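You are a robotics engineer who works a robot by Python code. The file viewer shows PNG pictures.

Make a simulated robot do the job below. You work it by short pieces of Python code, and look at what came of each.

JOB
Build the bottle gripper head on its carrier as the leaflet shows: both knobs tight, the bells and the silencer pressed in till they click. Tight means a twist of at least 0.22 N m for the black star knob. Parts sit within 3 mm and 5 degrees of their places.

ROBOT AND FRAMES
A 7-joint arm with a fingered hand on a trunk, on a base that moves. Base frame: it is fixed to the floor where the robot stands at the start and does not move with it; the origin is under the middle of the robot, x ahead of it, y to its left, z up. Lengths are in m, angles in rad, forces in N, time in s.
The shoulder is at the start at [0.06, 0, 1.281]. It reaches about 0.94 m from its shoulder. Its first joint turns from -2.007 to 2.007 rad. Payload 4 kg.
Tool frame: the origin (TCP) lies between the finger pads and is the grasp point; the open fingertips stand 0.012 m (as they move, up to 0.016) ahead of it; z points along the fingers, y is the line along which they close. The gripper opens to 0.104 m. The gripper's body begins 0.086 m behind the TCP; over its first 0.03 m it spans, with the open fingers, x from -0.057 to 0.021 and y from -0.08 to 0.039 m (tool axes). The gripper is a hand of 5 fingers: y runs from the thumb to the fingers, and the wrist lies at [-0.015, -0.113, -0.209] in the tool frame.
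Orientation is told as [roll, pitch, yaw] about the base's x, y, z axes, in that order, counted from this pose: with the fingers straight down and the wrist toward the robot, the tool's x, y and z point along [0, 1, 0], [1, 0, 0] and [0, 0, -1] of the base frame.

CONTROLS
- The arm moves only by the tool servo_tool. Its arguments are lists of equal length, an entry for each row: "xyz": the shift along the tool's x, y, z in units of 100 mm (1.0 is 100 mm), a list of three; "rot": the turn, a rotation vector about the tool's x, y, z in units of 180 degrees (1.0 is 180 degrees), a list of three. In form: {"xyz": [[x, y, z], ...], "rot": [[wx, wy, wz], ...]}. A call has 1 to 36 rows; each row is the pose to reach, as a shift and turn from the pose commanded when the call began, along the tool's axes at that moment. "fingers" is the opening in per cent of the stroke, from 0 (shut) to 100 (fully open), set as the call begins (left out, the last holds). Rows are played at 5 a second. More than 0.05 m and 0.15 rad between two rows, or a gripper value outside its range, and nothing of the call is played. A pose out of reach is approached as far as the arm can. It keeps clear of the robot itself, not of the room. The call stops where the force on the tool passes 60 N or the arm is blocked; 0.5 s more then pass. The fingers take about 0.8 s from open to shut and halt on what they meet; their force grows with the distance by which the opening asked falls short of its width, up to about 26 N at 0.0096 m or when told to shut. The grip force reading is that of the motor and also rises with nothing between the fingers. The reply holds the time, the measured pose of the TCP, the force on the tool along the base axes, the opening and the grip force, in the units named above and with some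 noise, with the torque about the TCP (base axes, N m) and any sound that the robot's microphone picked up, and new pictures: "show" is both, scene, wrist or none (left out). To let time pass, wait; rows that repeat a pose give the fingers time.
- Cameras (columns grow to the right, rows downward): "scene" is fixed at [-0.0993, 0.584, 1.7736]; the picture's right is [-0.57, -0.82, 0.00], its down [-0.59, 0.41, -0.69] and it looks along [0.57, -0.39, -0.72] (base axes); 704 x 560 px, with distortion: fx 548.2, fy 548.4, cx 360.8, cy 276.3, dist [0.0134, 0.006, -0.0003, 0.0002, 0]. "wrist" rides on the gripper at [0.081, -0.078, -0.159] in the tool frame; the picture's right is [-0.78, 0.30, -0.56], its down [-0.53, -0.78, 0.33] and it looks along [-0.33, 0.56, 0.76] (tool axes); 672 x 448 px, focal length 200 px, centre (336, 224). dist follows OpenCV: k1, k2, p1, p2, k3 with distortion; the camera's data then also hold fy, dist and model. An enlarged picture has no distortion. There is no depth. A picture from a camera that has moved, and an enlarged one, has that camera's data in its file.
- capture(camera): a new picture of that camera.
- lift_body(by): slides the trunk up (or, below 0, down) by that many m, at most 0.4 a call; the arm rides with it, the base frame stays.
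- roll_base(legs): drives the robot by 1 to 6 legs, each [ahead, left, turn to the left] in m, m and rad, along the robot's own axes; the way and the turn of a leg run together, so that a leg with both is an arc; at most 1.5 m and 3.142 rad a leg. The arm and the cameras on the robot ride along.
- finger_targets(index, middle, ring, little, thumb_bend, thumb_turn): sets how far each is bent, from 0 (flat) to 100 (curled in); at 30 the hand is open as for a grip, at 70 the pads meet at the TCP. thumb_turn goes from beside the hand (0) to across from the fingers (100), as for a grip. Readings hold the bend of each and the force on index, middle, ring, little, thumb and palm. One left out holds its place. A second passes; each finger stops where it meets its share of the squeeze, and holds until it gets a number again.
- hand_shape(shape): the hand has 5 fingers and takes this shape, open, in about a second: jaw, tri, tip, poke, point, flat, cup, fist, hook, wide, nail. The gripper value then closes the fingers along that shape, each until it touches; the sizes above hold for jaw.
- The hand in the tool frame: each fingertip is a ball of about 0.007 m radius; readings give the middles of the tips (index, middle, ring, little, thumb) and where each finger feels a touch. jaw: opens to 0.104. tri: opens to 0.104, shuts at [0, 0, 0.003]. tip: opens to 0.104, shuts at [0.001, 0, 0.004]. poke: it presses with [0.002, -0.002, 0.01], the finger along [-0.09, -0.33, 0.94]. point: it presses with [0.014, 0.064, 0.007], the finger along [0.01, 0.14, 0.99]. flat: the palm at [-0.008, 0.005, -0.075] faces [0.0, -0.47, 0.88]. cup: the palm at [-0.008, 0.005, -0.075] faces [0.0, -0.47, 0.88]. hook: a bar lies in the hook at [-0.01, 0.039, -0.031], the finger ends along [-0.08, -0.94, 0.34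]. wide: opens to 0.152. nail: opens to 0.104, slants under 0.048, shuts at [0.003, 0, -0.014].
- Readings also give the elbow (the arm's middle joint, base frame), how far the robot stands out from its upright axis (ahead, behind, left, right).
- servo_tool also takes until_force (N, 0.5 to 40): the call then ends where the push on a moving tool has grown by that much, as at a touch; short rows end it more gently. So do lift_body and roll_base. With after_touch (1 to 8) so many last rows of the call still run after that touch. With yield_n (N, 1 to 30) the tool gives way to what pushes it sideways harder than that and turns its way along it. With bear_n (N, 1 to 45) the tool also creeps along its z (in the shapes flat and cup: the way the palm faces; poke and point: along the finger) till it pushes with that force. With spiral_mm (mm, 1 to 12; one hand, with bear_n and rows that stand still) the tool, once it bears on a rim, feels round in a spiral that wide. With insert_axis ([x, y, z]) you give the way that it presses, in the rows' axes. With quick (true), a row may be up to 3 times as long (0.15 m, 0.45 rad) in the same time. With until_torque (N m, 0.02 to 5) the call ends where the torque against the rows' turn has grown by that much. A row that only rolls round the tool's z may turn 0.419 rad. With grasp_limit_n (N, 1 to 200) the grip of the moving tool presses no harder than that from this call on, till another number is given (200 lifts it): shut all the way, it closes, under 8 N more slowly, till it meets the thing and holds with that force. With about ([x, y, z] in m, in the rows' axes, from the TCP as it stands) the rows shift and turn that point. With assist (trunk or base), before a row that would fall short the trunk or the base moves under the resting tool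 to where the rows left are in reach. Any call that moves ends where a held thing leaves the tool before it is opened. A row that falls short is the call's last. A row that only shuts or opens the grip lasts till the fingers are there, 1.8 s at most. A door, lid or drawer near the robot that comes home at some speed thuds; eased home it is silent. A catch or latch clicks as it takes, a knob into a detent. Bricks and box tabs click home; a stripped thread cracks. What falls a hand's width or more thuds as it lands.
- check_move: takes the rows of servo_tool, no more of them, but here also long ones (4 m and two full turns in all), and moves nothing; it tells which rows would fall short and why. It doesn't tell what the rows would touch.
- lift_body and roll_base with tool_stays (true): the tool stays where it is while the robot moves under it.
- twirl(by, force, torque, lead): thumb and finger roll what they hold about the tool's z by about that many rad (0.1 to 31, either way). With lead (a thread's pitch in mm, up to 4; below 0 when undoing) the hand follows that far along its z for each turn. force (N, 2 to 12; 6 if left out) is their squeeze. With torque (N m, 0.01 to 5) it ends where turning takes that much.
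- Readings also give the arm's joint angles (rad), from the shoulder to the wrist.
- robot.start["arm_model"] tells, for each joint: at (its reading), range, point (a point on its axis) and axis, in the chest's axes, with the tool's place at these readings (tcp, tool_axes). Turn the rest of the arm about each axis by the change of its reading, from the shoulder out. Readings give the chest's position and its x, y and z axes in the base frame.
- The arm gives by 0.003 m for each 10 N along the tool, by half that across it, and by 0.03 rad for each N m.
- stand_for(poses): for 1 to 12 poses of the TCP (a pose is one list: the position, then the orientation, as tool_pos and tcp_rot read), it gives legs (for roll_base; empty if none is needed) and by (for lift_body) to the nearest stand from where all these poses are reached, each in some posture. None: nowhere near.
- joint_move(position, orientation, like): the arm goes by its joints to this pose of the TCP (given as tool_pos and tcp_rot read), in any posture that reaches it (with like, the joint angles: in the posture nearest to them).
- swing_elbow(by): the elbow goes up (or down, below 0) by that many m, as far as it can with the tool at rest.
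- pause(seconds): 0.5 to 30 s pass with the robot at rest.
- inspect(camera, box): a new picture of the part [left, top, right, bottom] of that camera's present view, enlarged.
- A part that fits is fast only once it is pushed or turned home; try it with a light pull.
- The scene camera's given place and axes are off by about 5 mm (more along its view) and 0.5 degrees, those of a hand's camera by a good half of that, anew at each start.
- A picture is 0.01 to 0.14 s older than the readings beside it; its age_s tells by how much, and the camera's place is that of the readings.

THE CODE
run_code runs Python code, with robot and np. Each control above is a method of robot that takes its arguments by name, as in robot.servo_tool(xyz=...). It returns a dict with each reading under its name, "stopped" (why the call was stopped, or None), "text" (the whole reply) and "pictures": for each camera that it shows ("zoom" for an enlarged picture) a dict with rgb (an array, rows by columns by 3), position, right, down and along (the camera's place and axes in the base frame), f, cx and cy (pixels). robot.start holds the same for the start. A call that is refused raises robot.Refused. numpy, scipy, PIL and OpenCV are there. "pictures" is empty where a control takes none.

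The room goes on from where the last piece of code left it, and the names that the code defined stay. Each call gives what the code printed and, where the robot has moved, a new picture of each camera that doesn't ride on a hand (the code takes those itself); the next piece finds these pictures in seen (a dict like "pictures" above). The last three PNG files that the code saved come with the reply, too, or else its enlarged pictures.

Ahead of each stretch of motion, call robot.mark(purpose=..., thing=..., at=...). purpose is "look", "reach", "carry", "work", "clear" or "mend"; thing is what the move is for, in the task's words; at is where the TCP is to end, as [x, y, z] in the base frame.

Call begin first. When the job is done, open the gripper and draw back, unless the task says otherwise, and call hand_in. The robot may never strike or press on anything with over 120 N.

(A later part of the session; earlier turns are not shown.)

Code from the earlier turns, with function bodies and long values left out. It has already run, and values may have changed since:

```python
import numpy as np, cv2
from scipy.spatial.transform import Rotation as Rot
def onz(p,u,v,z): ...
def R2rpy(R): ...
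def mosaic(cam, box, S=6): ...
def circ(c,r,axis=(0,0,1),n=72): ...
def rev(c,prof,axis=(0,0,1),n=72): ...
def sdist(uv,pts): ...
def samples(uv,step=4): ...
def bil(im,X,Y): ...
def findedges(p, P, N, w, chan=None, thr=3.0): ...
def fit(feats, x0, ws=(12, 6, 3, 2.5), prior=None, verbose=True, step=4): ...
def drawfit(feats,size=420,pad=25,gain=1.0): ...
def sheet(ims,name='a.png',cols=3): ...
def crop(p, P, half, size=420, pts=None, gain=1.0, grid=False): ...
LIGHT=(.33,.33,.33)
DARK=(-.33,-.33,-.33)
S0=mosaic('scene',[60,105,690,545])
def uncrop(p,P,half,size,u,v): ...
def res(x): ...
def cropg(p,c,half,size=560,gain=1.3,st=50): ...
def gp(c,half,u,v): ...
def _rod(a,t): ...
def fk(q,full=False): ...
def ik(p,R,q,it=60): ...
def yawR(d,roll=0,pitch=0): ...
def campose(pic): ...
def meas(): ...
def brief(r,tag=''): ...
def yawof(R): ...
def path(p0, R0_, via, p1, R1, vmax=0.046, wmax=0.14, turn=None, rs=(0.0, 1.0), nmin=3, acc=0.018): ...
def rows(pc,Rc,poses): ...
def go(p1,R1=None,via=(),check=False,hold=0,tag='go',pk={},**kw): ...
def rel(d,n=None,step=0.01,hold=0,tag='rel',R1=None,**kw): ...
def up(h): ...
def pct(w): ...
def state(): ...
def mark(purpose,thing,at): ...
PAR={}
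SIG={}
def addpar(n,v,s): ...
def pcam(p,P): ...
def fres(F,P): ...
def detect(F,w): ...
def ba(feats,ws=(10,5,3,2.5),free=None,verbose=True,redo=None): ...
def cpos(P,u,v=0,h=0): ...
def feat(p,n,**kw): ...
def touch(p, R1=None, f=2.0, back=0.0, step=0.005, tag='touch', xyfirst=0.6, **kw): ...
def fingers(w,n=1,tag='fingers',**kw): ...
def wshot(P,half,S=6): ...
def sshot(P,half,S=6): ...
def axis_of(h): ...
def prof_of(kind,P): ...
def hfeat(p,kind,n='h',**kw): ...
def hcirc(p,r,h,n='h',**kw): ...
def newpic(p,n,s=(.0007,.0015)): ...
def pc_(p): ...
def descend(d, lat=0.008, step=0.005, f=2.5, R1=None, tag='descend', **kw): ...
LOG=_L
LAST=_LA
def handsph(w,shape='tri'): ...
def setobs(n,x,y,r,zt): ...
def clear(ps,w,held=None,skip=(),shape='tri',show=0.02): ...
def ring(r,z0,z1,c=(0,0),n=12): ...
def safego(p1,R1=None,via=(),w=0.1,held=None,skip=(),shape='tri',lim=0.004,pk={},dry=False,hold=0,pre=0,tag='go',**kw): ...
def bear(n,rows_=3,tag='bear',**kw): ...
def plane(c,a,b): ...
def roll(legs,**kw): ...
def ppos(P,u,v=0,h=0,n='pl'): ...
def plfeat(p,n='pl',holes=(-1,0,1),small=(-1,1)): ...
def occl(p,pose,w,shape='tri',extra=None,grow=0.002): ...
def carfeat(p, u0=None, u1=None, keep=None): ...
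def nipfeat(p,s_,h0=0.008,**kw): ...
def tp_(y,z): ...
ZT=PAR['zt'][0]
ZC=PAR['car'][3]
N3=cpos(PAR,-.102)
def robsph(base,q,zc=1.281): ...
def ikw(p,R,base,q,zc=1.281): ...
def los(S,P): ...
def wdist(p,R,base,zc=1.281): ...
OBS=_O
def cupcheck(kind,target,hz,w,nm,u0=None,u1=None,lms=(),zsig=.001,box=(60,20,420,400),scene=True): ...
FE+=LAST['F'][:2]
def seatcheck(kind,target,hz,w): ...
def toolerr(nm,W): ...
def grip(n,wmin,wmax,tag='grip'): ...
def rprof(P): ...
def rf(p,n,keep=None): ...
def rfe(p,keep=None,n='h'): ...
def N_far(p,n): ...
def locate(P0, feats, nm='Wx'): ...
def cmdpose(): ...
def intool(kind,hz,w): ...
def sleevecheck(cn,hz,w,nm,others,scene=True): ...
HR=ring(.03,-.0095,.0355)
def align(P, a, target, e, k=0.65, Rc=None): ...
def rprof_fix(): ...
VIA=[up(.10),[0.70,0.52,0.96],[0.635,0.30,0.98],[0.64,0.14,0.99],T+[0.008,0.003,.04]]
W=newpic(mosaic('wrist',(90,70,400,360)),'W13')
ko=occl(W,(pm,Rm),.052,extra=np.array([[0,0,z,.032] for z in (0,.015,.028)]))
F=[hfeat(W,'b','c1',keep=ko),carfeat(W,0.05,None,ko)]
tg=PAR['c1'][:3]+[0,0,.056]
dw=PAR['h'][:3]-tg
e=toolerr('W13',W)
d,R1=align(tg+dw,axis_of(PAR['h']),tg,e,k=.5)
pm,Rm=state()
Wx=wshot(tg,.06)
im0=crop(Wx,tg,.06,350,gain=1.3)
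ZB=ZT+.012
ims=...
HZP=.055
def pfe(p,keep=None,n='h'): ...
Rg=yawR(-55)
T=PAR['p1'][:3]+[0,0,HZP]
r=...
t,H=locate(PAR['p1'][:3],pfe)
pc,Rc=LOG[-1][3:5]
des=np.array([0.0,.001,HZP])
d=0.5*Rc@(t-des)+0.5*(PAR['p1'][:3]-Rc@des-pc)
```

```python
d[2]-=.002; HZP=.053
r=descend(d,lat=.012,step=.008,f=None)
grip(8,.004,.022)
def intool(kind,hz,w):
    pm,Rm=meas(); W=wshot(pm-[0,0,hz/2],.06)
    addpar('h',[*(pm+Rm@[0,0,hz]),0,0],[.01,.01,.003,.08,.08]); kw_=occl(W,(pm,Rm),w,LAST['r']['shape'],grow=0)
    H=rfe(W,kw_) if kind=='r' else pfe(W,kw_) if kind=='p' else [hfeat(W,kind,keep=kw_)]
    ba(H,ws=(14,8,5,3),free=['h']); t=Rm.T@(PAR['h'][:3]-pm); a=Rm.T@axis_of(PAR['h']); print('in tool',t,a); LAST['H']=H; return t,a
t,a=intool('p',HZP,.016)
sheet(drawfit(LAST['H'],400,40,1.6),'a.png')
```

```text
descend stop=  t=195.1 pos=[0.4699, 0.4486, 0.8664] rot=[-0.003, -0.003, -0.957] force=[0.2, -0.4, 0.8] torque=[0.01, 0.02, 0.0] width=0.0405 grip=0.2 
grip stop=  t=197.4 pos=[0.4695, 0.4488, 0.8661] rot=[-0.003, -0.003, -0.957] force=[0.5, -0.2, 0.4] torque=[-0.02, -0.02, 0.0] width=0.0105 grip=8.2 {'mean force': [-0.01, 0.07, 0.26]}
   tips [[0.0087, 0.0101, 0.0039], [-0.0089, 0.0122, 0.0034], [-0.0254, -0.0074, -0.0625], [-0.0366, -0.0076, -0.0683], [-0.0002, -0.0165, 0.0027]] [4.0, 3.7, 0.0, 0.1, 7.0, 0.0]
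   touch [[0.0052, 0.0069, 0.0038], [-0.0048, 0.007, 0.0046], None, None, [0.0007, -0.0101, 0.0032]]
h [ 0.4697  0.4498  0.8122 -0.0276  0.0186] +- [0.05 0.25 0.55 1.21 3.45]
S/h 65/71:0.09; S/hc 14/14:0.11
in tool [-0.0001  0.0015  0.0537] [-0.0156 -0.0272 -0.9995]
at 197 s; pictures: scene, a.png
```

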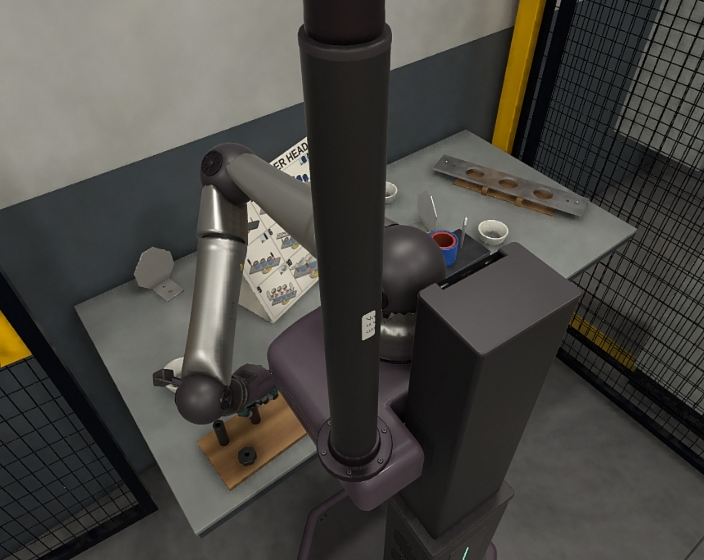

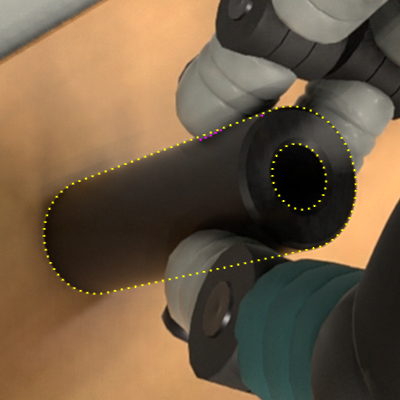

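```python
def upright(Ry,a):
    v=Ry@a; v/=np.linalg.norm(v); return Rot.from_rotvec(np.cross(v,[0,0,1.])).as_matrix()@Ry
def studfeat(p,s_,h0=0.0,**kw):
    F=dict(p=p,nm='stud',f=lambda P:rev(cpos(P,s_*P['ds'][2]),[(P['ds'][0],h0),(P['ds'][0],P['ds'][1]-.0018),(P['ds'][0]-.001,P['ds'][1])]),dep=['car','ds'],chan=LIGHT,thr=1.0,step=3); F.update(kw); return F
OBS.pop('p1'); HP=np.array([[0,0,z,.01] for z in (-.002,.012,.028,.044)])
S1=cpos(PAR,.17,0,PAR['ds'][1]); S2=cpos(PAR,-.17,0,PAR['ds'][1]); print(S1,S2)
Rg=upright(yawR(-15),a); T=S2-Rg@t
mark('carry','spacer',T-[0,0,.098])
r=safego(T+[0,0,.008],Rg,via=[up(.09),[0.60,0.42,0.98],[0.65,0.12,1.02],T+[0.01,0.02,.045]],w=.016,held=HP,pk=dict(acc=0.011,vmax=.046),tail=(.009,3))
pm,Rm=state()
W=newpic(mosaic('wrist',(100,90,400,360)),'W14')
ko=occl(W,(pm,Rm),.016,extra=HP)
F=[studfeat(W,-1,keep=ko),hfeat(W,'b','c3',keep=ko),carfeat(W,None,-0.0,ko)]
ba(F,ws=(20,12,6,3),free=['W14'])
addpar('h',[*(pm+Rm@t),0,0],[.01,.01,.001,.05,.05]); H=pfe(W,occl(W,(pm,Rm),.016,grow=0))
ba(H,ws=(14,8,5,3),free=['h']); dw=PAR['h'][:3]-S2; e=toolerr('W14',W); print('wrist only',dw,PAR['h'][3:],'lag',e)
d,R1=align(S2+dw,axis_of(PAR['h']),S2,e,k=.5); print(d)
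sheet(drawfit(H+F[:1],600,20,1.5)+drawfit(F[1:2],600,20,1.3),'a.png')
```

```text
[0.5663 0.1613 0.9551] [ 0.5829 -0.1783  0.9551]
25 rows; clearance {'s2': (0.006, 24, 40)} | every row is in reach
go stop=  t=203.6 pos=[0.5817, -0.1764, 1.0167] rot=[-0.019, 0.027, -0.266] force=[-0.5, 0.3, 0.2] torque=[0.0, 0.02, 0.04] width=0.011 grip=7.9 
   elbow [0.3035, -0.0101, 1.4966] q [1.47, 0.911, 0.459, 1.665, 0.531, 0.278, -1.48]
cmd [ 0.5831 -0.1774  1.0166] [ -0.88   1.55 -15.01] meas [ 0.5817 -0.1757  1.0176] [ -1.05   1.41 -15.22] q [1.47, 0.911, 0.459, 1.665, 0.531, 0.278, -1.48]
W14 [ 0.0003  0.0004  0.0014  0.0017 -0.0009 -0.0009] +- [0.27 0.21 0.2  0.73 0.97 0.59]
W14/stud 79/113:0.26; W14/c3 221/247:0.52; W14/car 69/173:2.29
h [ 0.5799 -0.1781  0.963   0.0498  0.0202] +- [0.11 0.19 0.48 1.85 2.98]
W14/h 56/69:0.21; W14/hc 10/10:0.05
wrist only [-0.003   0.0001  0.0078] [0.0498 0.0202] lag [-0.0008  0.0008 -0.0001]
[-0.0001 -0.0008 -0.0078]
at 204 s; pictures: scene, a.png
```

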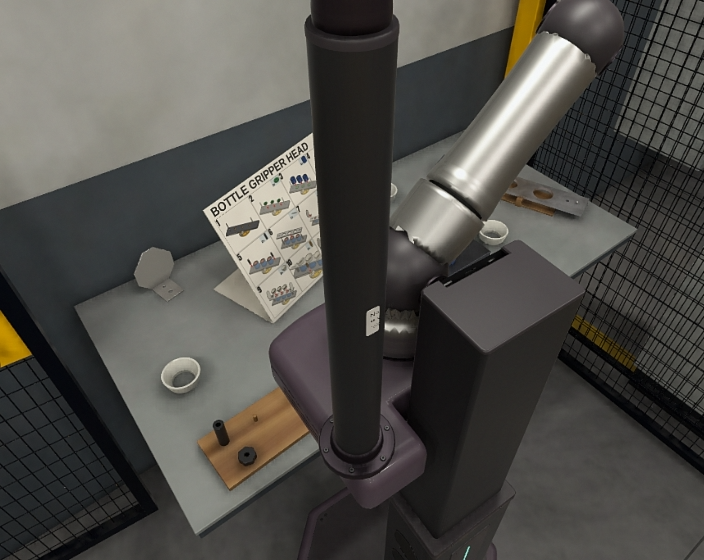

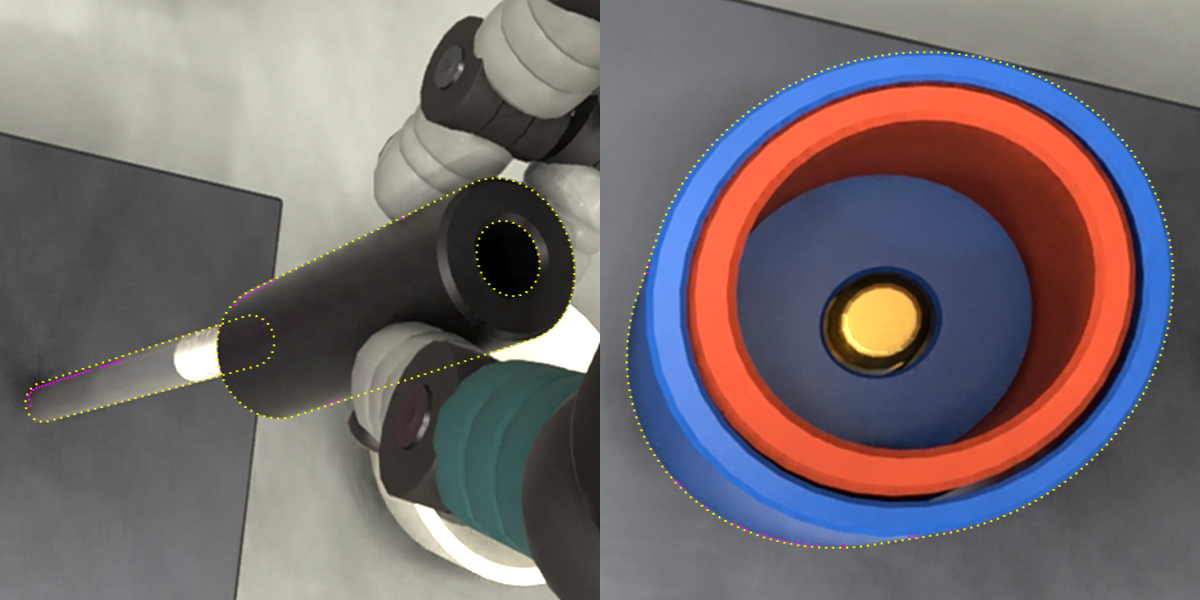

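```python
PAR['W14'][:]=0
F=[studfeat(W,-1,keep=ko),carfeat(W,None,-0.0,ko)]
ba(F,ws=(20,12,6,3),free=['W14'])
SIG['c3']=(np.r_[N3+[0,0,.008],0,0],np.array([.001,.001,.0003,.002,.002]))
Fc=[hfeat(W,'b','c3',keep=ko)]; ba(F+Fc,ws=(6,3),free=['W14','c3']); print(PAR['c3'][:3]-N3)
ba(H,ws=(8,5,3),free=['h']); dw=PAR['h'][:3]-S2; e=toolerr('W14',W); print('wrist only',dw,PAR['h'][3:],'lag',e)
d,R1=align(S2+dw,axis_of(PAR['h']),S2,e,k=.5); print(d)
F[1]['uv']=F[1]['uv'].clip(0,1600)
sheet(drawfit(F,700,20,1.3),'a.png')
```

```text
W14 [-0.0006  0.0003  0.0039 -0.0004  0.0023 -0.0005] +- [0.35 0.23 0.25 0.75 1.09 0.43]
W14/stud 79/115:0.14; W14/car 175/176:0.29
W14 [ 0.0003  0.0001  0.0028 -0.0004  0.0009  0.0009] +- [0.34 0.23 0.28 0.79 1.03 0.51]
c3 [ 0.5796 -0.1113  0.8639 -0.0018  0.0017] +- [0.07 0.14 0.23 1.52 1.59]
W14/stud 77/115:0.19; W14/car 105/175:0.75; W14/c3 239/246:0.38
[-0.    -0.001  0.007]
h [ 0.5804 -0.179   0.9624  0.0495  0.0227] +- [0.11 0.19 0.49 1.84 3.02]
W14/h 55/69:0.17; W14/hc 10/10:0.04
wrist only [-0.0025 -0.0007  0.0073] [0.0495 0.0227] lag [-0.0003 -0.0001 -0.001 ]
[-0.0002 -0.0005 -0.0077]
at 204 s; pictures: a.png
```

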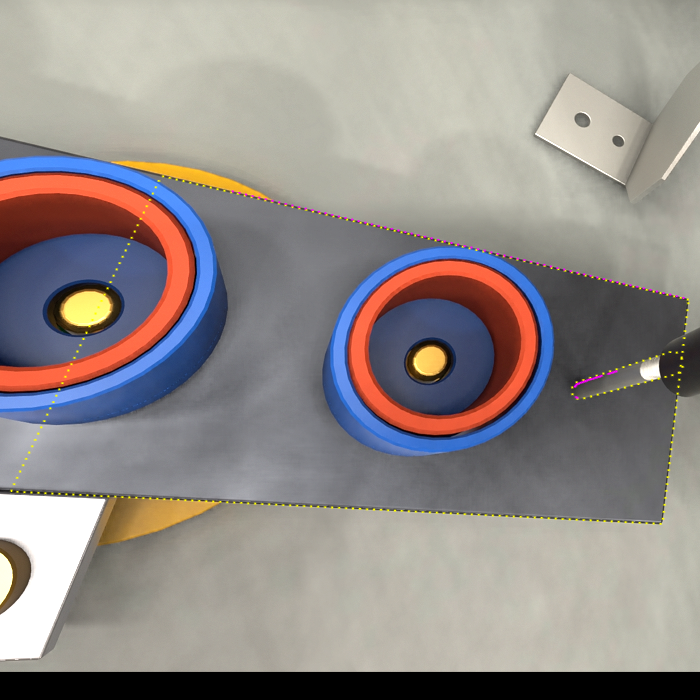

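```python
r=descend([-.00015,-.0006,-.0077-.0982-.003],lat=.005,step=.005,f=4,R1=R1)
print(r['finger forces'])
pm,Rm=state(); Wx=wshot(pm-[0,0,.02],.06)
sheet([crop(Wx,pm-[0,0,.02],.06,400,gain=1.4)],'a.png')
```

```text
descend stop=  t=208.7 pos=[0.5825, -0.1784, 0.9083] rot=[0.022, -0.012, -0.264] force=[0.5, -1.7, 1.4] torque=[-0.05, 0.0, -0.03] width=0.011 grip=8.6 
[5.6, 4.4, 0.0, 0.1, 7.1, 0.0]
cmd [ 0.5831 -0.1779  0.9076] [  1.1   -0.84 -15.  ] meas [ 0.5828 -0.1785  0.909 ] [  1.17  -0.7  -15.16] q [1.574, 1.248, 0.574, 1.557, 0.473, 0.152, -1.639]
at 209 s; pictures: scene, a.png
```

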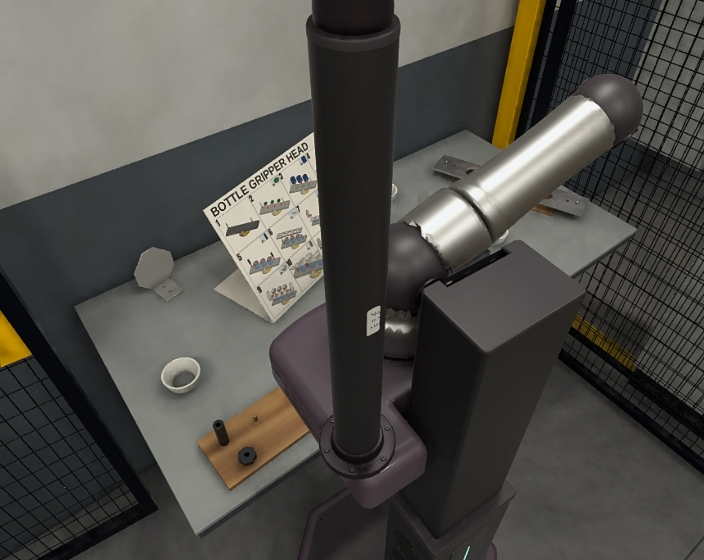

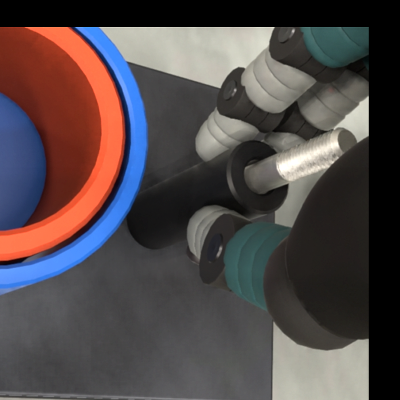

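```python
mark('clear','spacer',pm)
fingers(0.036)
Rg=yawR(-55); T=PAR['p2'][:3]+[0,0,HZP]
mark('reach','spacer',T)
r=safego(T+[0,0,.028],Rg,via=[up(.11),[0.61,0.1,1.01],[0.57,0.45,0.99],T+[0.005,0,.09]],w=.038,skip=('s2',),pk=dict(acc=0.013,rs=(.2,1)),tail=(.008,2))
t,H=locate(PAR['p2'][:3],pfe)
pc,Rc=LOG[-1][3:5]
des=np.array([0.0,-.0005,HZP])
d=0.5*Rc@(t-des)+0.5*(PAR['p2'][:3]-Rc@des-pc); print(d); assert np.hypot(d[0],d[1])<.003
r=descend(d,lat=.012,step=.008,f=None)
grip(8,.004,.022)
t,a=intool('p',HZP,.016)
sheet(drawfit(LAST['H'],300,40,1.6),'a.png')
```

```text
fingers stop=  t=210.4 pos=[0.5827, -0.178, 0.9081] rot=[0.022, -0.012, -0.266] force=[-0.3, 0.0, -0.2] torque=[-0.01, 0.0, -0.01] width=0.0372 grip=0.1 {'mean force': [-0.23, -0.59, 0.18]}
   tips [[0.0091, 0.025, 0.0038], [-0.0091, 0.0241, 0.0044], [-0.025, -0.0076, -0.0548], [-0.0368, -0.0081, -0.0636], [-0.0002, -0.0258, 0.0027]] [0.0, 0.1, 0.0, 0.1, 0.1, 0.1]
24 rows; clearance {'p2': (0.013, 23, 10)} | every row is in reach
go stop=  t=216.3 pos=[0.4638, 0.5196, 0.8947] rot=[-0.001, 0.0, -0.96] force=[0.3, 0.1, -0.3] torque=[-0.05, -0.01, 0.0] width=0.0372 grip=0.1 
   elbow [0.5996, 0.4044, 1.2976] q [-0.41, 1.531, 0.962, 1.943, 1.492, -1.625, 0.18]
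cmd [0.4639 0.5193 0.8947] [  0.     0.01 -54.99] meas [0.4637 0.5205 0.8951] [ -0.07  -0.05 -55.05] q [-0.41, 1.531, 0.962, 1.943, 1.492, -1.625, 0.18]
h [ 0.4635  0.5184  0.8135  0.0004 -0.0017] +- [0.06 0.16 0.32 0.93 1.52]
Wx/h 126/127:0.26; Wx/hc 39/39:0.12
in tool [-0.0013  0.0016  0.0816]
[ 0.0002 -0.0015 -0.0282]
descend stop=  t=217.9 pos=[0.4642, 0.519, 0.8658] rot=[-0.001, 0.0, -0.96] force=[0.6, 0.1, -0.3] torque=[-0.02, 0.02, -0.06] width=0.0372 grip=0.0 
grip stop=  t=219.6 pos=[0.4642, 0.5188, 0.8656] rot=[-0.003, 0.0, -0.96] force=[0.0, -0.7, -0.5] torque=[0.03, -0.01, -0.02] width=0.0116 grip=7.7 {'mean force': [0.03, -0.08, 0.32]}
   tips [[0.0085, 0.0101, 0.0036], [-0.009, 0.0105, 0.0043], [-0.0246, -0.0064, -0.0582], [-0.0364, -0.0071, -0.0641], [0.0009, -0.0153, 0.0026]] [3.8, 3.5, 0.0, 0.0, 7.1, 0.0]
   touch [[0.006, 0.0064, 0.0032], [-0.0047, 0.0079, 0.0041], None, None, [-0.0004, -0.0095, 0.003]]
h [ 0.4637  0.5188  0.8119 -0.0069 -0.0091] +- [0.05 0.24 0.53 1.1  3.54]
S/h 68/72:0.09; S/hc 13/13:0.07
in tool [-0.001   0.0001  0.0534] [-0.011   0.0073 -0.9999]
at 220 s; pictures: scene, a.png
```

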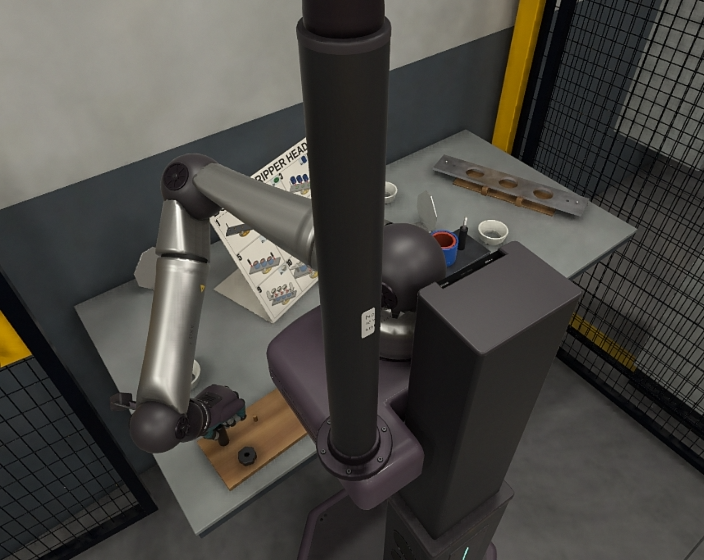

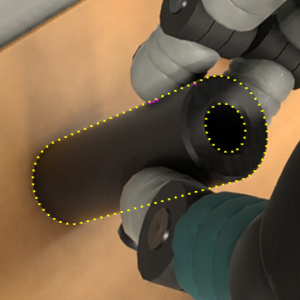

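```python
OBS.pop('p2'); setobs('sp2',*S2[:2],.01,ZC+.064)
Rg=yawR(0); T=S1-Rg@t
mark('carry','spacer',T-[0,0,.098])
r=safego([0.655,0.47,1.04],yawR(0),via=[up(.10),[0.56,0.51,1.02]],w=.016,held=HP,pk=dict(acc=0.012,rs=(.25,1)))
b=r['robot x, y, heading']
r=roll([[0.12-b[0],-0.03-b[1],0]])
r=safego(T+[0,0,.008],Rg,via=[T+[0,0,.028]],w=.016,held=HP,pk=dict(acc=0.008),tail=(.006,2))
def spacercheck(nm,S,s_,u0,u1):
    pm,Rm=state()
    W=newpic(mosaic('wrist',(100,90,400,360)),nm)
    ko=occl(W,(pm,Rm),.016,extra=HP)
    F=[studfeat(W,s_,keep=ko),carfeat(W,u0,u1,ko)]
    ba(F,ws=(20,12,6,3),free=[nm])
    addpar('h',[*(pm+Rm@t),0,0],[.01,.01,.001,.05,.05]); H=pfe(W,occl(W,(pm,Rm),.016,grow=0))
    ba(H,ws=(14,8,5,3),free=['h']); dw=PAR['h'][:3]-S; e=toolerr(nm,W); print('wrist only',dw,PAR['h'][3:],'lag',e)
    Sx=sshot(pm-[0,0,.04],.06); H2=[hfeat(Sx,'p',keep=occl(Sx,(pm,Rm),.016,grow=0),thr=2)]
    ba(H+H2,ws=(5,3),free=['h']); dw=PAR['h'][:3]-S; print('both',dw,PAR['h'][3:])
    sheet(drawfit(H+F[:1],500,20,1.5)+drawfit(H2,500,60,1.5),'a.png')
    return align(S+dw,axis_of(PAR['h']),S,e,k=.5)
d,R1=spacercheck('W15',S1,1,0.05,None); print(d)
```

```text
13 rows; clearance {} | every row is in reach
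go stop=  t=222.8 pos=[0.6566, 0.4685, 1.0386] rot=[-0.001, 0.001, 0.004] force=[-0.2, -1.1, -0.1] torque=[0.0, 0.01, 0.03] width=0.0099 grip=8.1 
   elbow [0.5634, 0.1743, 1.4615] q [0.302, 1.026, 1.107, 2.183, 1.094, -1.103, -1.08]
roll stop=  t=225.3 pos=[0.5492, 0.1674, 1.0421] rot=[0.0, 0.003, -0.002] force=[-0.4, 0.3, -0.2] torque=[-0.04, 0.0, -0.02] width=0.0098 grip=8.1 
   base [0.1126, -0.0313, -0.008] chest [0.1153, -0.0317, 1.2808] elbow [0.4586, -0.1256, 1.4605]
6 rows; clearance {'s1': (0.006, 5, 40)} | every row is in reach
go stop=  t=226.9 pos=[0.5658, 0.1614, 1.0173] rot=[0.0, 0.003, -0.002] force=[-0.1, 0.9, 0.4] torque=[-0.01, -0.03, -0.02] width=0.0099 grip=8.1 
   elbow [0.4688, -0.1256, 1.4487] q [0.297, 1.079, 1.042, 2.145, 1.019, -1.075, -1.075]
cmd [0.5661 0.1623 1.0165] [-0.   -0.03  0.02] meas [0.5657 0.1626 1.0175] [ 0.09 -0.04 -0.12] q [0.297, 1.079, 1.042, 2.145, 1.019, -1.075, -1.075]
W15 [-0.0004  0.0018  0.0001  0.004  -0.0022  0.0026] +- [0.39 0.24 0.26 0.75 1.16 0.79]
W15/stud 94/114:0.56; W15/car 83/111:0.40
h [ 0.5647  0.1614  0.9623 -0.0016 -0.0081] +- [0.18 0.17 0.53 3.12 2.51]
W15/h 54/79:0.54; W15/hc 13/13:0.10
wrist only [-0.0016  0.0001  0.0072] [-0.0016 -0.0081] lag [-0.0013  0.0003  0.    ]
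h [ 0.5639  0.1623  0.9651 -0.014   0.0034] +- [0.14 0.11 0.33 2.07 1.78]
W15/h 44/80:1.00; W15/hc 13/13:0.06; S/h 37/50:0.50
both [-0.0024  0.001   0.0099] [-0.014   0.0034]
[ 0.0025 -0.001  -0.0099]
at 227 s; pictures: scene, a.png
```

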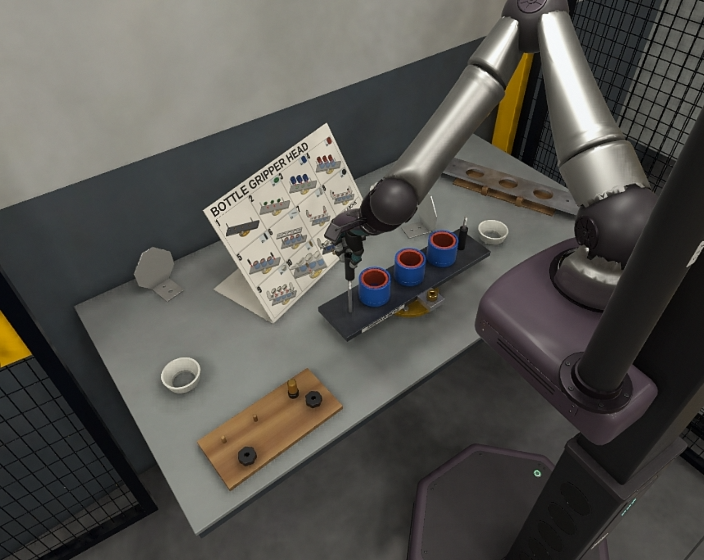

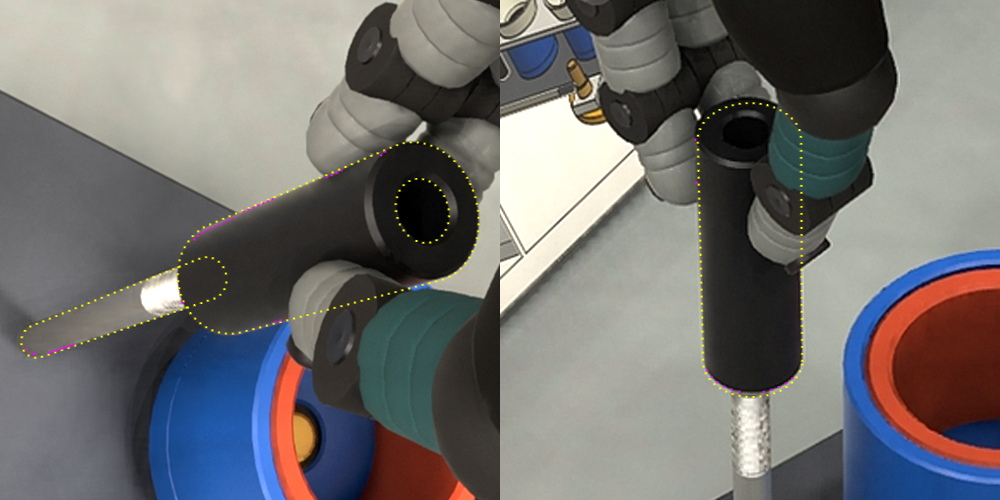

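```python
r=descend([.0009,-.0006,-.008-.0982-.002],lat=.005,step=.005,f=4)
print(r['finger forces'])
pm,Rm=state(); Sx=sshot(pm-[0,0,.02],.07)
sheet([crop(Sx,pm-[0,0,.02],.06,400,gain=1.6)],'a.png')
```

```text
descend stop=  t=232.2 pos=[0.568, 0.1619, 0.9089] rot=[0.0, 0.003, -0.002] force=[2.0, -0.9, 0.5] torque=[-0.01, 0.02, 0.03] width=0.0096 grip=7.9 
[4.8, 5.9, 0.1, 0.1, 7.2, 0.0]
cmd [0.5671 0.1616 0.9081] [-0.01 -0.04  0.01] meas [0.5662 0.1629 0.9103] [ 0.09 -0.01 -0.14] q [0.206, 1.365, 0.841, 2.028, 0.712, -1.11, -0.929]
at 232 s; pictures: scene, a.png
```

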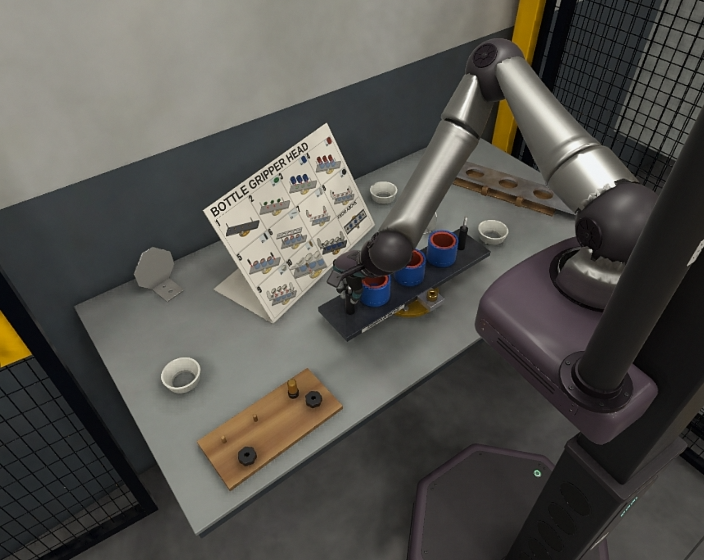

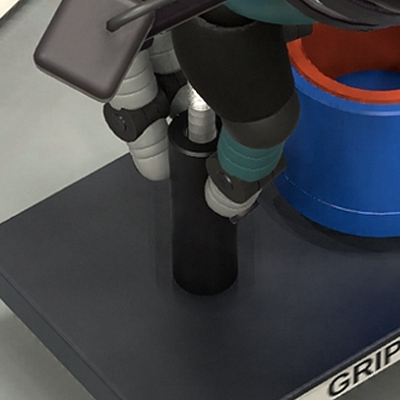

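```python
mark('clear','spacer',pm)
fingers(0.04)
setobs('sp1',*S1[:2],.01,ZC+.064)
for i in range(7): OBS.pop('pl%d'%i)
for i,u in enumerate(np.linspace(-.18,.18,10)): setobs('pl%d'%i,*ppos(PAR,u)[:2],.04,PAR['pl'][3])
yp=np.degrees(PAR['pl'][2])-90; Rg=yawR(yp,-0.011); HZL=-0.0012   # plate top in tool z
T=ppos(PAR,0)-Rg@[0,-.0003,HZL]; print(T,yp,wdist(T,Rg,(0.114,-0.031,-.005)))
mark('reach','plate',T)
r=safego(T+[0,0,.035],Rg,via=[up(.10),[0.60,-0.05,1.02],[0.70,-0.42,1.0],T+[0,0,.10]],w=.10,skip=('s1','sp1'),pk=dict(acc=0.013,rs=(.15,.95)),tail=(.008,2),fingers=pct(.10))
pm,Rm=state()
W=newpic(mosaic('wrist',(60,40,440,448)),'W16')
ko=occl(W,(pm,Rm),.10)
def plclip(p,u0,u1,keep,n='pl'):
    def f(P):
        L=P['dpl'][0]; us=(-L if u0 is None else u0,L if u1 is None else u1)
        return np.array([ptilt(P,u,b*P['dpl'][1],-h*P['dpl'][2],n) for u in us for b in (1,-1) for h in (0,1)])
    def kp(P,N):
        c=pcam(p,PAR); m=np.ones(len(P),bool); x=PAR[n]
        u=np.array([(onz(c,a,b,x[3]-.004)[:2]-x[:2])@[np.cos(x[2]),np.sin(x[2])] for a,b in P]) if len(P) else np.zeros(0)
        if u0 is not None: m&=u>u0+.02
        if u1 is not None: m&=u<u1-.02
        return m if keep is None else m&keep(P,N)
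    return dict(p=p,nm='plo',dep=[n,'dpl'],f=f,chan=None,thr=3,step=10,keep=kp)
def pR(x): return Rot.from_euler('xyz',[x[4] if len(x)>4 else 0,x[5] if len(x)>4 else 0,x[2]]).as_matrix()
def ptilt(P,u,v=0,h=0,n='pl'):
    x=P[n]; return np.array([x[0],x[1],x[3]])+pR(x)@[u,v,h]
def plhole(p,u,r,keep,n='pl',**kw):
    F=dict(p=p,nm='hole%.2f'%u,dep=[n,'dpl'],f=lambda P:circ(ptilt(P,u,0,0,n),r,pR(P[n])[:,2]),chan=None,thr=2,keep=keep,step=3); F.update(kw); return F
F=[plclip(W,-.1,None,ko),plhole(W,0,.0277,ko),plhole(W,.102,.0277,ko),plhole(W,.17,.0046,ko,chan=DARK)]
ba(F,ws=(20,12,6,3),free=['W16'])
e=toolerr('W16',W); print('lag',e)
F[0]['uv']=F[0]['uv'].clip(0,2300)
sheet(drawfit(F,700,20,1.0),'a.png')
```

```text
fingers stop=  t=233.9 pos=[0.5677, 0.1623, 0.9087] rot=[0.0, 0.003, -0.002] force=[-0.5, 0.4, -0.1] torque=[-0.01, 0.04, -0.03] width=0.0406 grip=0.2 {'mean force': [0.3, -0.35, 0.67]}
   tips [[0.0085, 0.027, 0.004], [-0.0087, 0.0273, 0.004], [-0.0254, -0.0077, -0.0563], [-0.0361, -0.0096, -0.062], [-0.0003, -0.0283, 0.0035]] [0.0, 0.1, 0.1, 0.1, 0.1, 0.0]
[ 0.7286 -0.4963  0.8336] -64.9187305782279 0.6585337787952776
24 rows; clearance {} | every row is in reach
go stop=  t=240.0 pos=[0.7291, -0.4967, 0.8683] rot=[0.001, -0.01, -1.133] force=[0.1, -0.2, -0.1] torque=[-0.02, -0.02, -0.01] width=0.0972 grip=0.1 
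   elbow [0.3974, -0.3035, 1.2829] q [0.873, 1.573, 0.623, 0.796, 1.511, -0.625, -1.74]
cmd [ 0.7285 -0.4963  0.8688] [ -0.01  -0.62 -64.92] meas [ 0.7291 -0.4972  0.8688] [  0.02  -0.48 -64.97] q [0.873, 1.573, 0.623, 0.796, 1.511, -0.625, -1.74]
W16 [ 0.0004  0.0008 -0.0002 -0.0002 -0.0006  0.0006] +- [0.14 0.17 0.08 0.74 0.67 0.37]
W16/plo 364/465:0.14; W16/hole0.00 282/305:0.40; W16/hole0.10 327/396:0.45; W16/hole0.17 30/82:0.19
lag [-0.0002 -0.0006  0.0001]
at 240 s; pictures: scene, a.png
```

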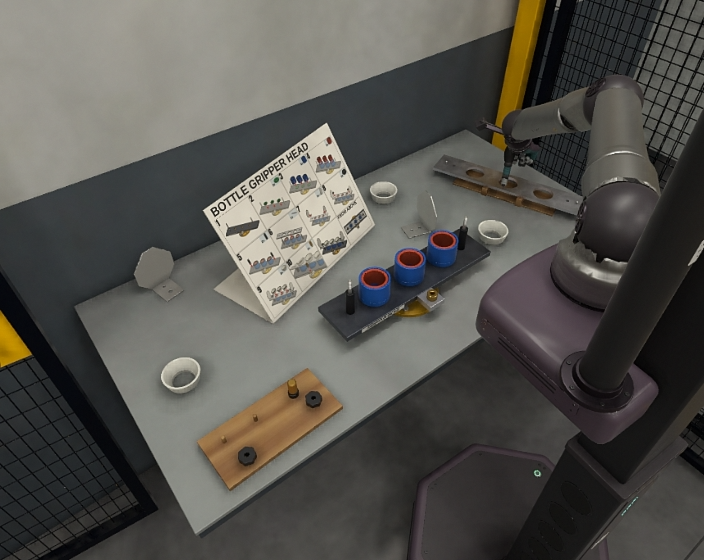

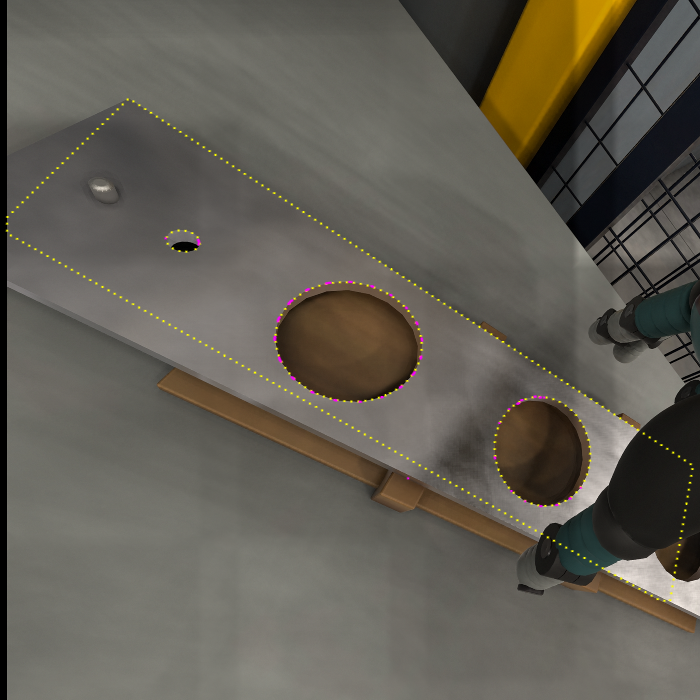

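```python
FE+=F
r=descend([0,.0002,-.0355],lat=.01,step=.007,f=None)
r=fingers(0,grasp_limit_n=200)
if r['finger_force']<15: r=fingers(0,n=2)
print(r.get('touch'))
pm,Rm=state(); Sx=sshot(pm,.07); Wx=wshot(pm,.06)
sheet([crop(Wx,pm,.06,450,gain=1.1),crop(Sx,pm,.06,450,gain=1.6)],'a.png')
```

```text
descend stop=  t=241.7 pos=[0.7287, -0.4963, 0.834] rot=[0.001, -0.008, -1.135] force=[0.2, 0.7, -0.4] torque=[0.01, 0.0, -0.02] width=0.0972 grip=0.0 
fingers stop=  t=243.6 pos=[0.729, -0.4954, 0.8337] rot=[0.001, -0.008, -1.133] force=[-0.2, 0.7, 0.2] torque=[0.05, 0.02, 0.03] width=0.0736 grip=26.4 {'mean force': [-0.27, 0.81, 0.06]}
   tips [[0.0086, 0.0449, 0.0034], [-0.0093, 0.0454, 0.0041], [-0.0247, -0.0067, -0.0616], [-0.0358, -0.0067, -0.0678], [-0.0002, -0.0436, 0.0032]] [11.2, 11.9, 0.0, 0.0, 25.2, 0.0]
[[0.0095, 0.0412, 0.0042], [-0.0096, 0.0412, 0.0039], None, None, [-0.0003, -0.039, 0.0031]]
cmd [ 0.7287 -0.4961  0.8331] [  0.    -0.63 -64.92] meas [ 0.7297 -0.495   0.8333] [  0.13  -0.55 -64.98] q [0.845, 1.66, 0.618, 0.703, 1.506, -0.597, -1.751]
at 244 s; pictures: scene, a.png
```

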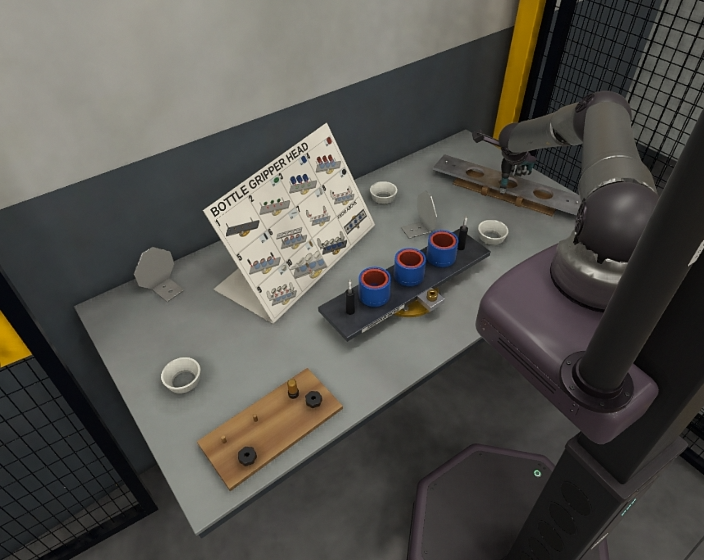

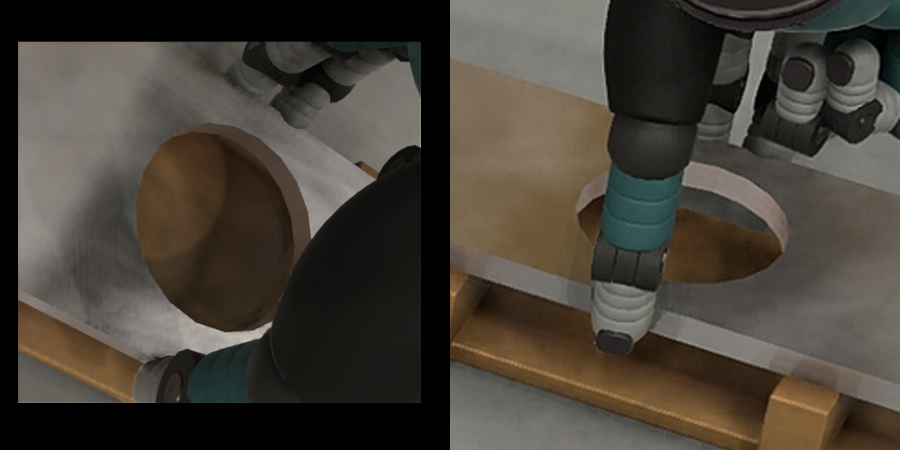

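```python
mark('carry','plate',cpos(PAR,0,0,.071))
pc,Rc=cmdpose()
r=brief(robot.servo_tool(**rows(pc,Rc,[(pc+[0,0,z],Rc) for z in (.002,.006,.012,.017,.02)])))
print(r['finger forces'],r['fingertips'],r.get('touch'))
def platepose(nm,guess,lm=None,box=(40,30,440,420),scene=True,sbox=None):
    pm,Rm=state(); W=newpic(mosaic('wrist',box),nm); ko=occl(W,(pm,Rm),.074)
    addpar('ph',guess(pm,Rm),[.01,.01,.05,.01,.05,.05])
    F=[plclip(W,-.1,None,ko,'ph'),plhole(W,0,.0276,ko,'ph'),plhole(W,.102,.0276,ko,'ph')]
    ba(F,ws=(24,14,7,3),free=['ph'])
    return W,F,pm,Rm,ko
def gs(pm,Rm):
    c=pm+Rm@[0,0.0005,-.001]; return [c[0],c[1],np.arctan2(Rm[1,0],Rm[0,0]),c[2],0,0]
W,F,pm,Rm,ko=platepose('W17',gs)
x=PAR['ph']; PT_=Rm.T@(np.array([x[0],x[1],x[3]])-pm); PR_=Rm.T@pR(x); print('in tool',PT_,Rot.from_matrix(PR_@np.diag([1,-1,-1])).as_rotvec())
Sx=mosaic('scene',[425,140,600,230]); sheet([crop(Sx,pm,.24,800,gain=1.4)[200:600]],'a.png')
```

```text
stop=  t=245.1 pos=[0.7279, -0.4972, 0.8525] rot=[0.001, -0.008, -1.133] force=[-0.8, 0.0, -5.6] torque=[0.0, 0.04, 0.01] width=0.0736 grip=26.2 
[12.2, 12.5, 0.1, 0.1, 24.7, 0.0] [[0.0086, 0.0449, 0.0034], [-0.0093, 0.0454, 0.0041], [-0.0251, -0.0042, -0.0649], [-0.0368, -0.0062, -0.0698], [-0.0002, -0.0436, 0.0032]] [[0.0097, 0.0415, 0.0039], [-0.0086, 0.0413, 0.0041], None, None, [-0.0005, -0.039, 0.0035]]
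cmd [ 0.7286 -0.4961  0.8531] [  0.    -0.63 -64.93] meas [ 0.728  -0.4941  0.8532] [  0.13  -0.41 -65.05] q [0.862, 1.607, 0.616, 0.766, 1.501, -0.611, -1.731]
ph [ 0.7279 -0.495   0.4303  0.8539 -0.003   0.0068] +- [0.03 0.05 0.3  0.08 1.24 0.43]
W17/plo 357/504:0.24; W17/hole0.00 214/260:0.38; W17/hole0.10 220/445:1.13
in tool [-0.0004  0.0008 -0.0008] [ 0.0042 -0.0091  0.005 ]
at 245 s; pictures: scene, a.png
```

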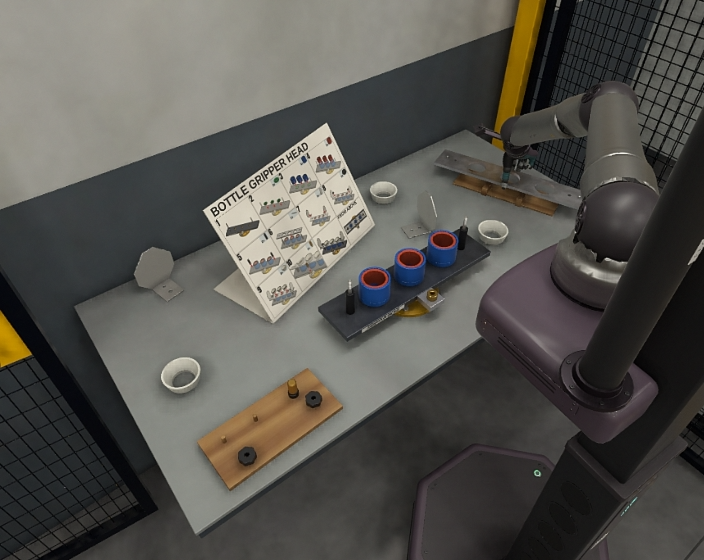

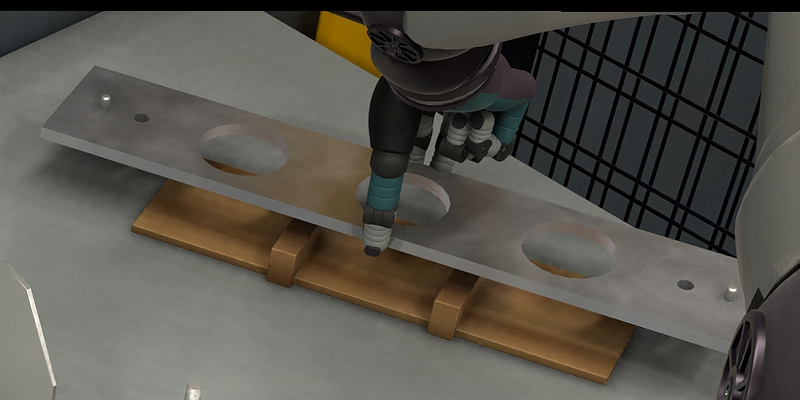

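```python
for i in range(10): OBS.pop('pl%d'%i)
HPL=np.array([(u,v,.003,.006) for u in np.linspace(-.215,.215,23) for v in (-.035,-.018,0,.018,.035)])
Rp=Rot.from_euler('z',PAR['car'][2]+np.pi/2).as_matrix(); Rg=Rp@PR_.T
T=cpos(PAR,0,0,.0982+.008+.010)-Rg@PT_; print(T,np.degrees(R2rpy(Rg)))
r=safego(T,Rg,via=[up(.11),[0.66,-0.30,1.0],T+[0.005,-0.02,.04]],w=.074,held=HPL,pk=dict(acc=0.005,vmax=.03,wmax=.085,rs=(.12,.9)),tail=(.009,3),hold=1)
print(r['finger forces'],r['fingertips'])
W,F,pm,Rm,ko=platepose('W18',gs,box=(20,20,440,400))
Sx=mosaic('scene',[305,195,505,345])
sheet([crop(Sx,pm-[0,0,.03],.23,900,gain=1.4)[150:800]],'a.png'); sheet([crop(W,(W['rgb'].shape[1]/2,W['rgb'].shape[0]/2),1200,800)],'b.png')
```

```text
[ 0.5737 -0.0081  0.9723] [ 0.5201 -0.2445  3.081 ]
31 rows; clearance {'s1': (0.009, 29, 139), 's2': (0.005, 29, 49)} | every row is in reach
go stop=  t=252.0 pos=[0.5743, -0.0065, 0.9732] rot=[0.007, -0.002, 0.055] force=[0.4, 0.8, -5.5] torque=[0.06, 0.03, 0.01] width=0.0739 grip=26.3 
   elbow [0.3859, -0.2754, 1.4218] q [0.843, 1.164, 0.916, 2.248, 0.597, -0.796, -1.258]
[11.8, 12.9, 0.0, 0.1, 24.7, 0.1] [[0.0075, 0.0452, 0.0041], [-0.0093, 0.0454, 0.0041], [-0.0251, -0.0042, -0.0649], [-0.0368, -0.0062, -0.0698], [-0.0002, -0.0436, 0.0032]]
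cmd [ 0.5737 -0.008   0.9723] [ 0.52 -0.23  3.08] meas [ 0.5728 -0.0073  0.9725] [ 0.43 -0.29  3.18] q [0.843, 1.164, 0.916, 2.248, 0.597, -0.796, -1.258]
ph [ 0.5737 -0.0076  1.6164  0.9725  0.0014 -0.0298] +- [0.05 0.03 0.3  0.08 1.07 0.44]
W18/plo 396/519:0.24; W18/hole0.00 214/260:0.40; W18/hole0.10 288/450:0.90
at 252 s; pictures: scene, a.png, b.png
```

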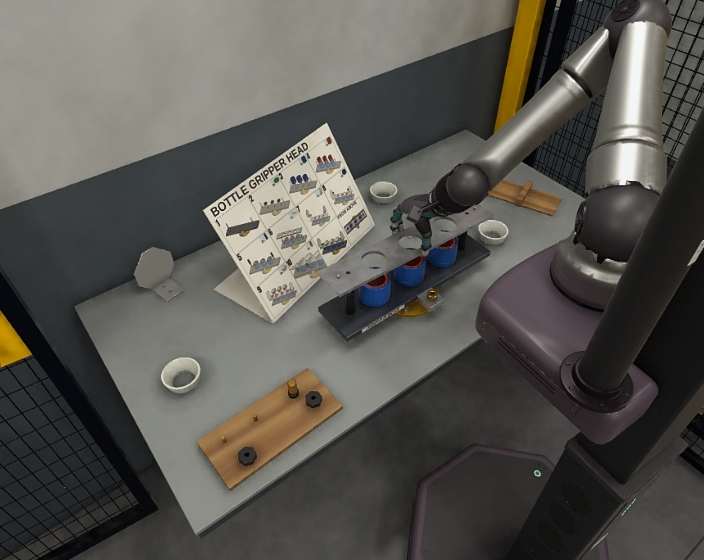

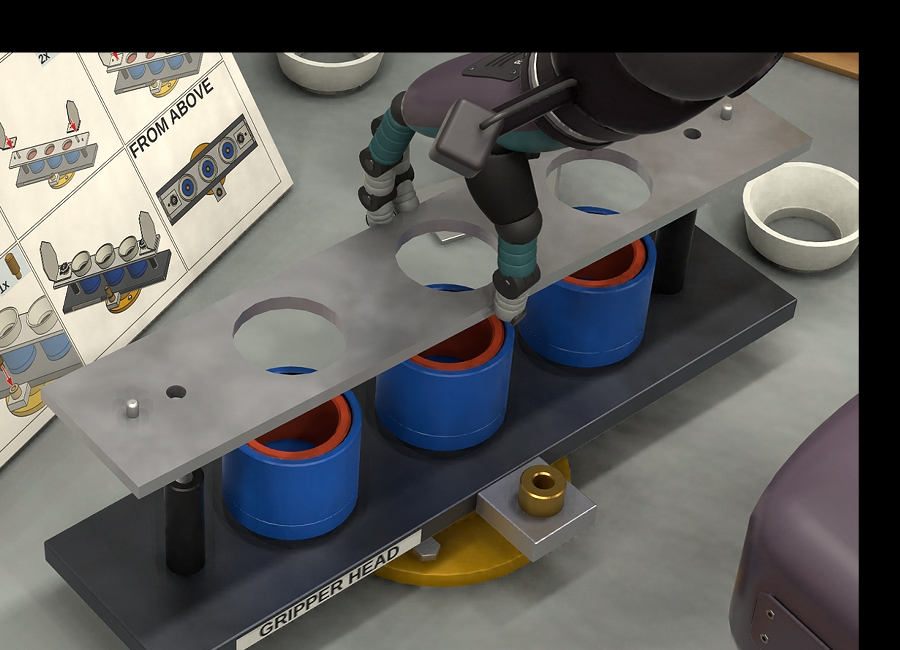

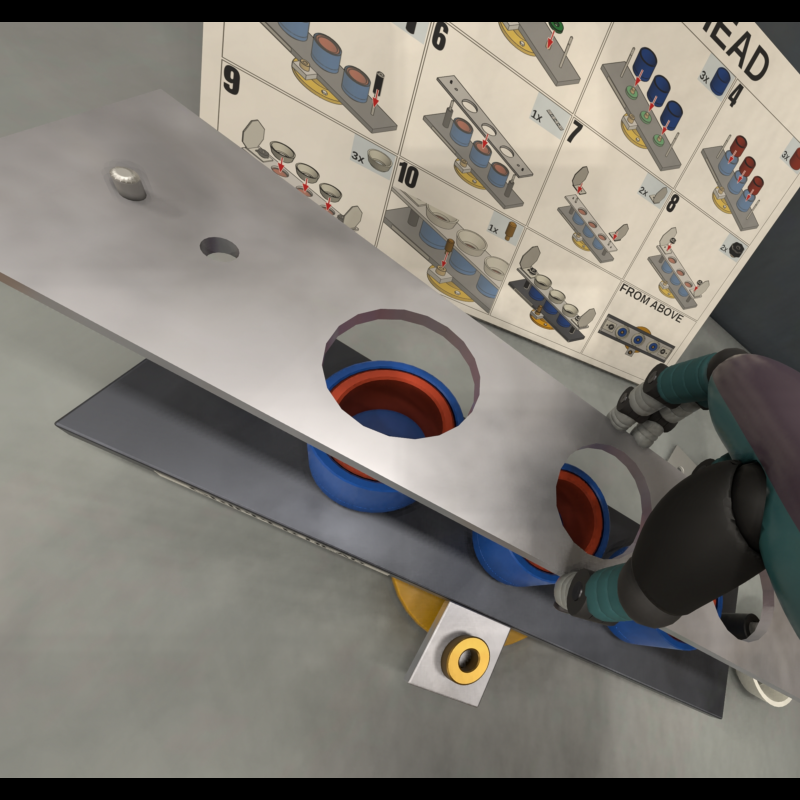

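```python
def platefit(W,Sx,pm,Rm,ko):
    nm=W['id']; ks=occl(Sx,(pm,Rm),.074,grow=.004)
    Fs=[plclip(Sx,None,None,ks,'ph')]+[plhole(Sx,u,.0276,ks,'ph') for u in (-.102,0,.102)]+[plhole(Sx,u,.0046,ks,'ph',chan=DARK,step=2) for u in (-.17,.17)]
    Fw=[plclip(W,-.1,None,ko,'ph'),plhole(W,0,.0276,ko,'ph'),plhole(W,.102,.0276,ko,'ph'),plhole(W,.17,.0046,ko,'ph',chan=DARK)]
    Fl=[feat(W,'so')]
    ba(Fs,ws=(10,6,3),free=['ph'],verbose=False); print('scene only',PAR['ph'])
    ba(Fw+Fl,ws=(14,8,4),free=[nm],verbose=False)
    ba(Fs+Fw+Fl,ws=(5,3),free=['ph',nm])
    for u,S in ((.17,S1),(-.17,S2)): print('hole-stud',ptilt(PAR,u,0,-.008,'ph')-S)
    e=toolerr(nm,W); print('lag',e); return Fs,Fw,e
Fs,Fw,e=platefit(W,Sx,pm,Rm,ko)
sheet([drawfit(Fs,1000,10,1.2)[0][220:780]],'a.png')
```

```text
scene only [ 0.5748 -0.0067  1.6073  0.9722 -0.0014 -0.0282]
ph [ 0.5743 -0.0063  1.6079  0.9728 -0.0009 -0.0291] +- [0.08 0.07 0.46 0.11 1.26 0.43]
W18 [-0.0005 -0.0011 -0.0003  0.0008 -0.0009 -0.0029] +- [0.14 0.13 0.18 0.66 0.75 0.36]
S/plo 146/169:0.31; S/hole-0.10 52/54:0.20; S/hole0.00 66/73:0.34; S/hole0.10 125/139:0.30; S/hole-0.17 0/0:-1.00; S/hole0.17 31/36:0.26; W18/plo 88/514:1.48; W18/hole0.00 234/260:0.50; W18/hole0.10 38/447:2.36; W18/hole0.17 4/97:1.72; W18/so 98/155:0.83
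hole-stud [0.0017 0.0024 0.0146]
hole-stud [-0.0023  0.0023  0.0047]
lag [-0.0003  0.0019  0.0004]
at 252 s; pictures: a.png
```

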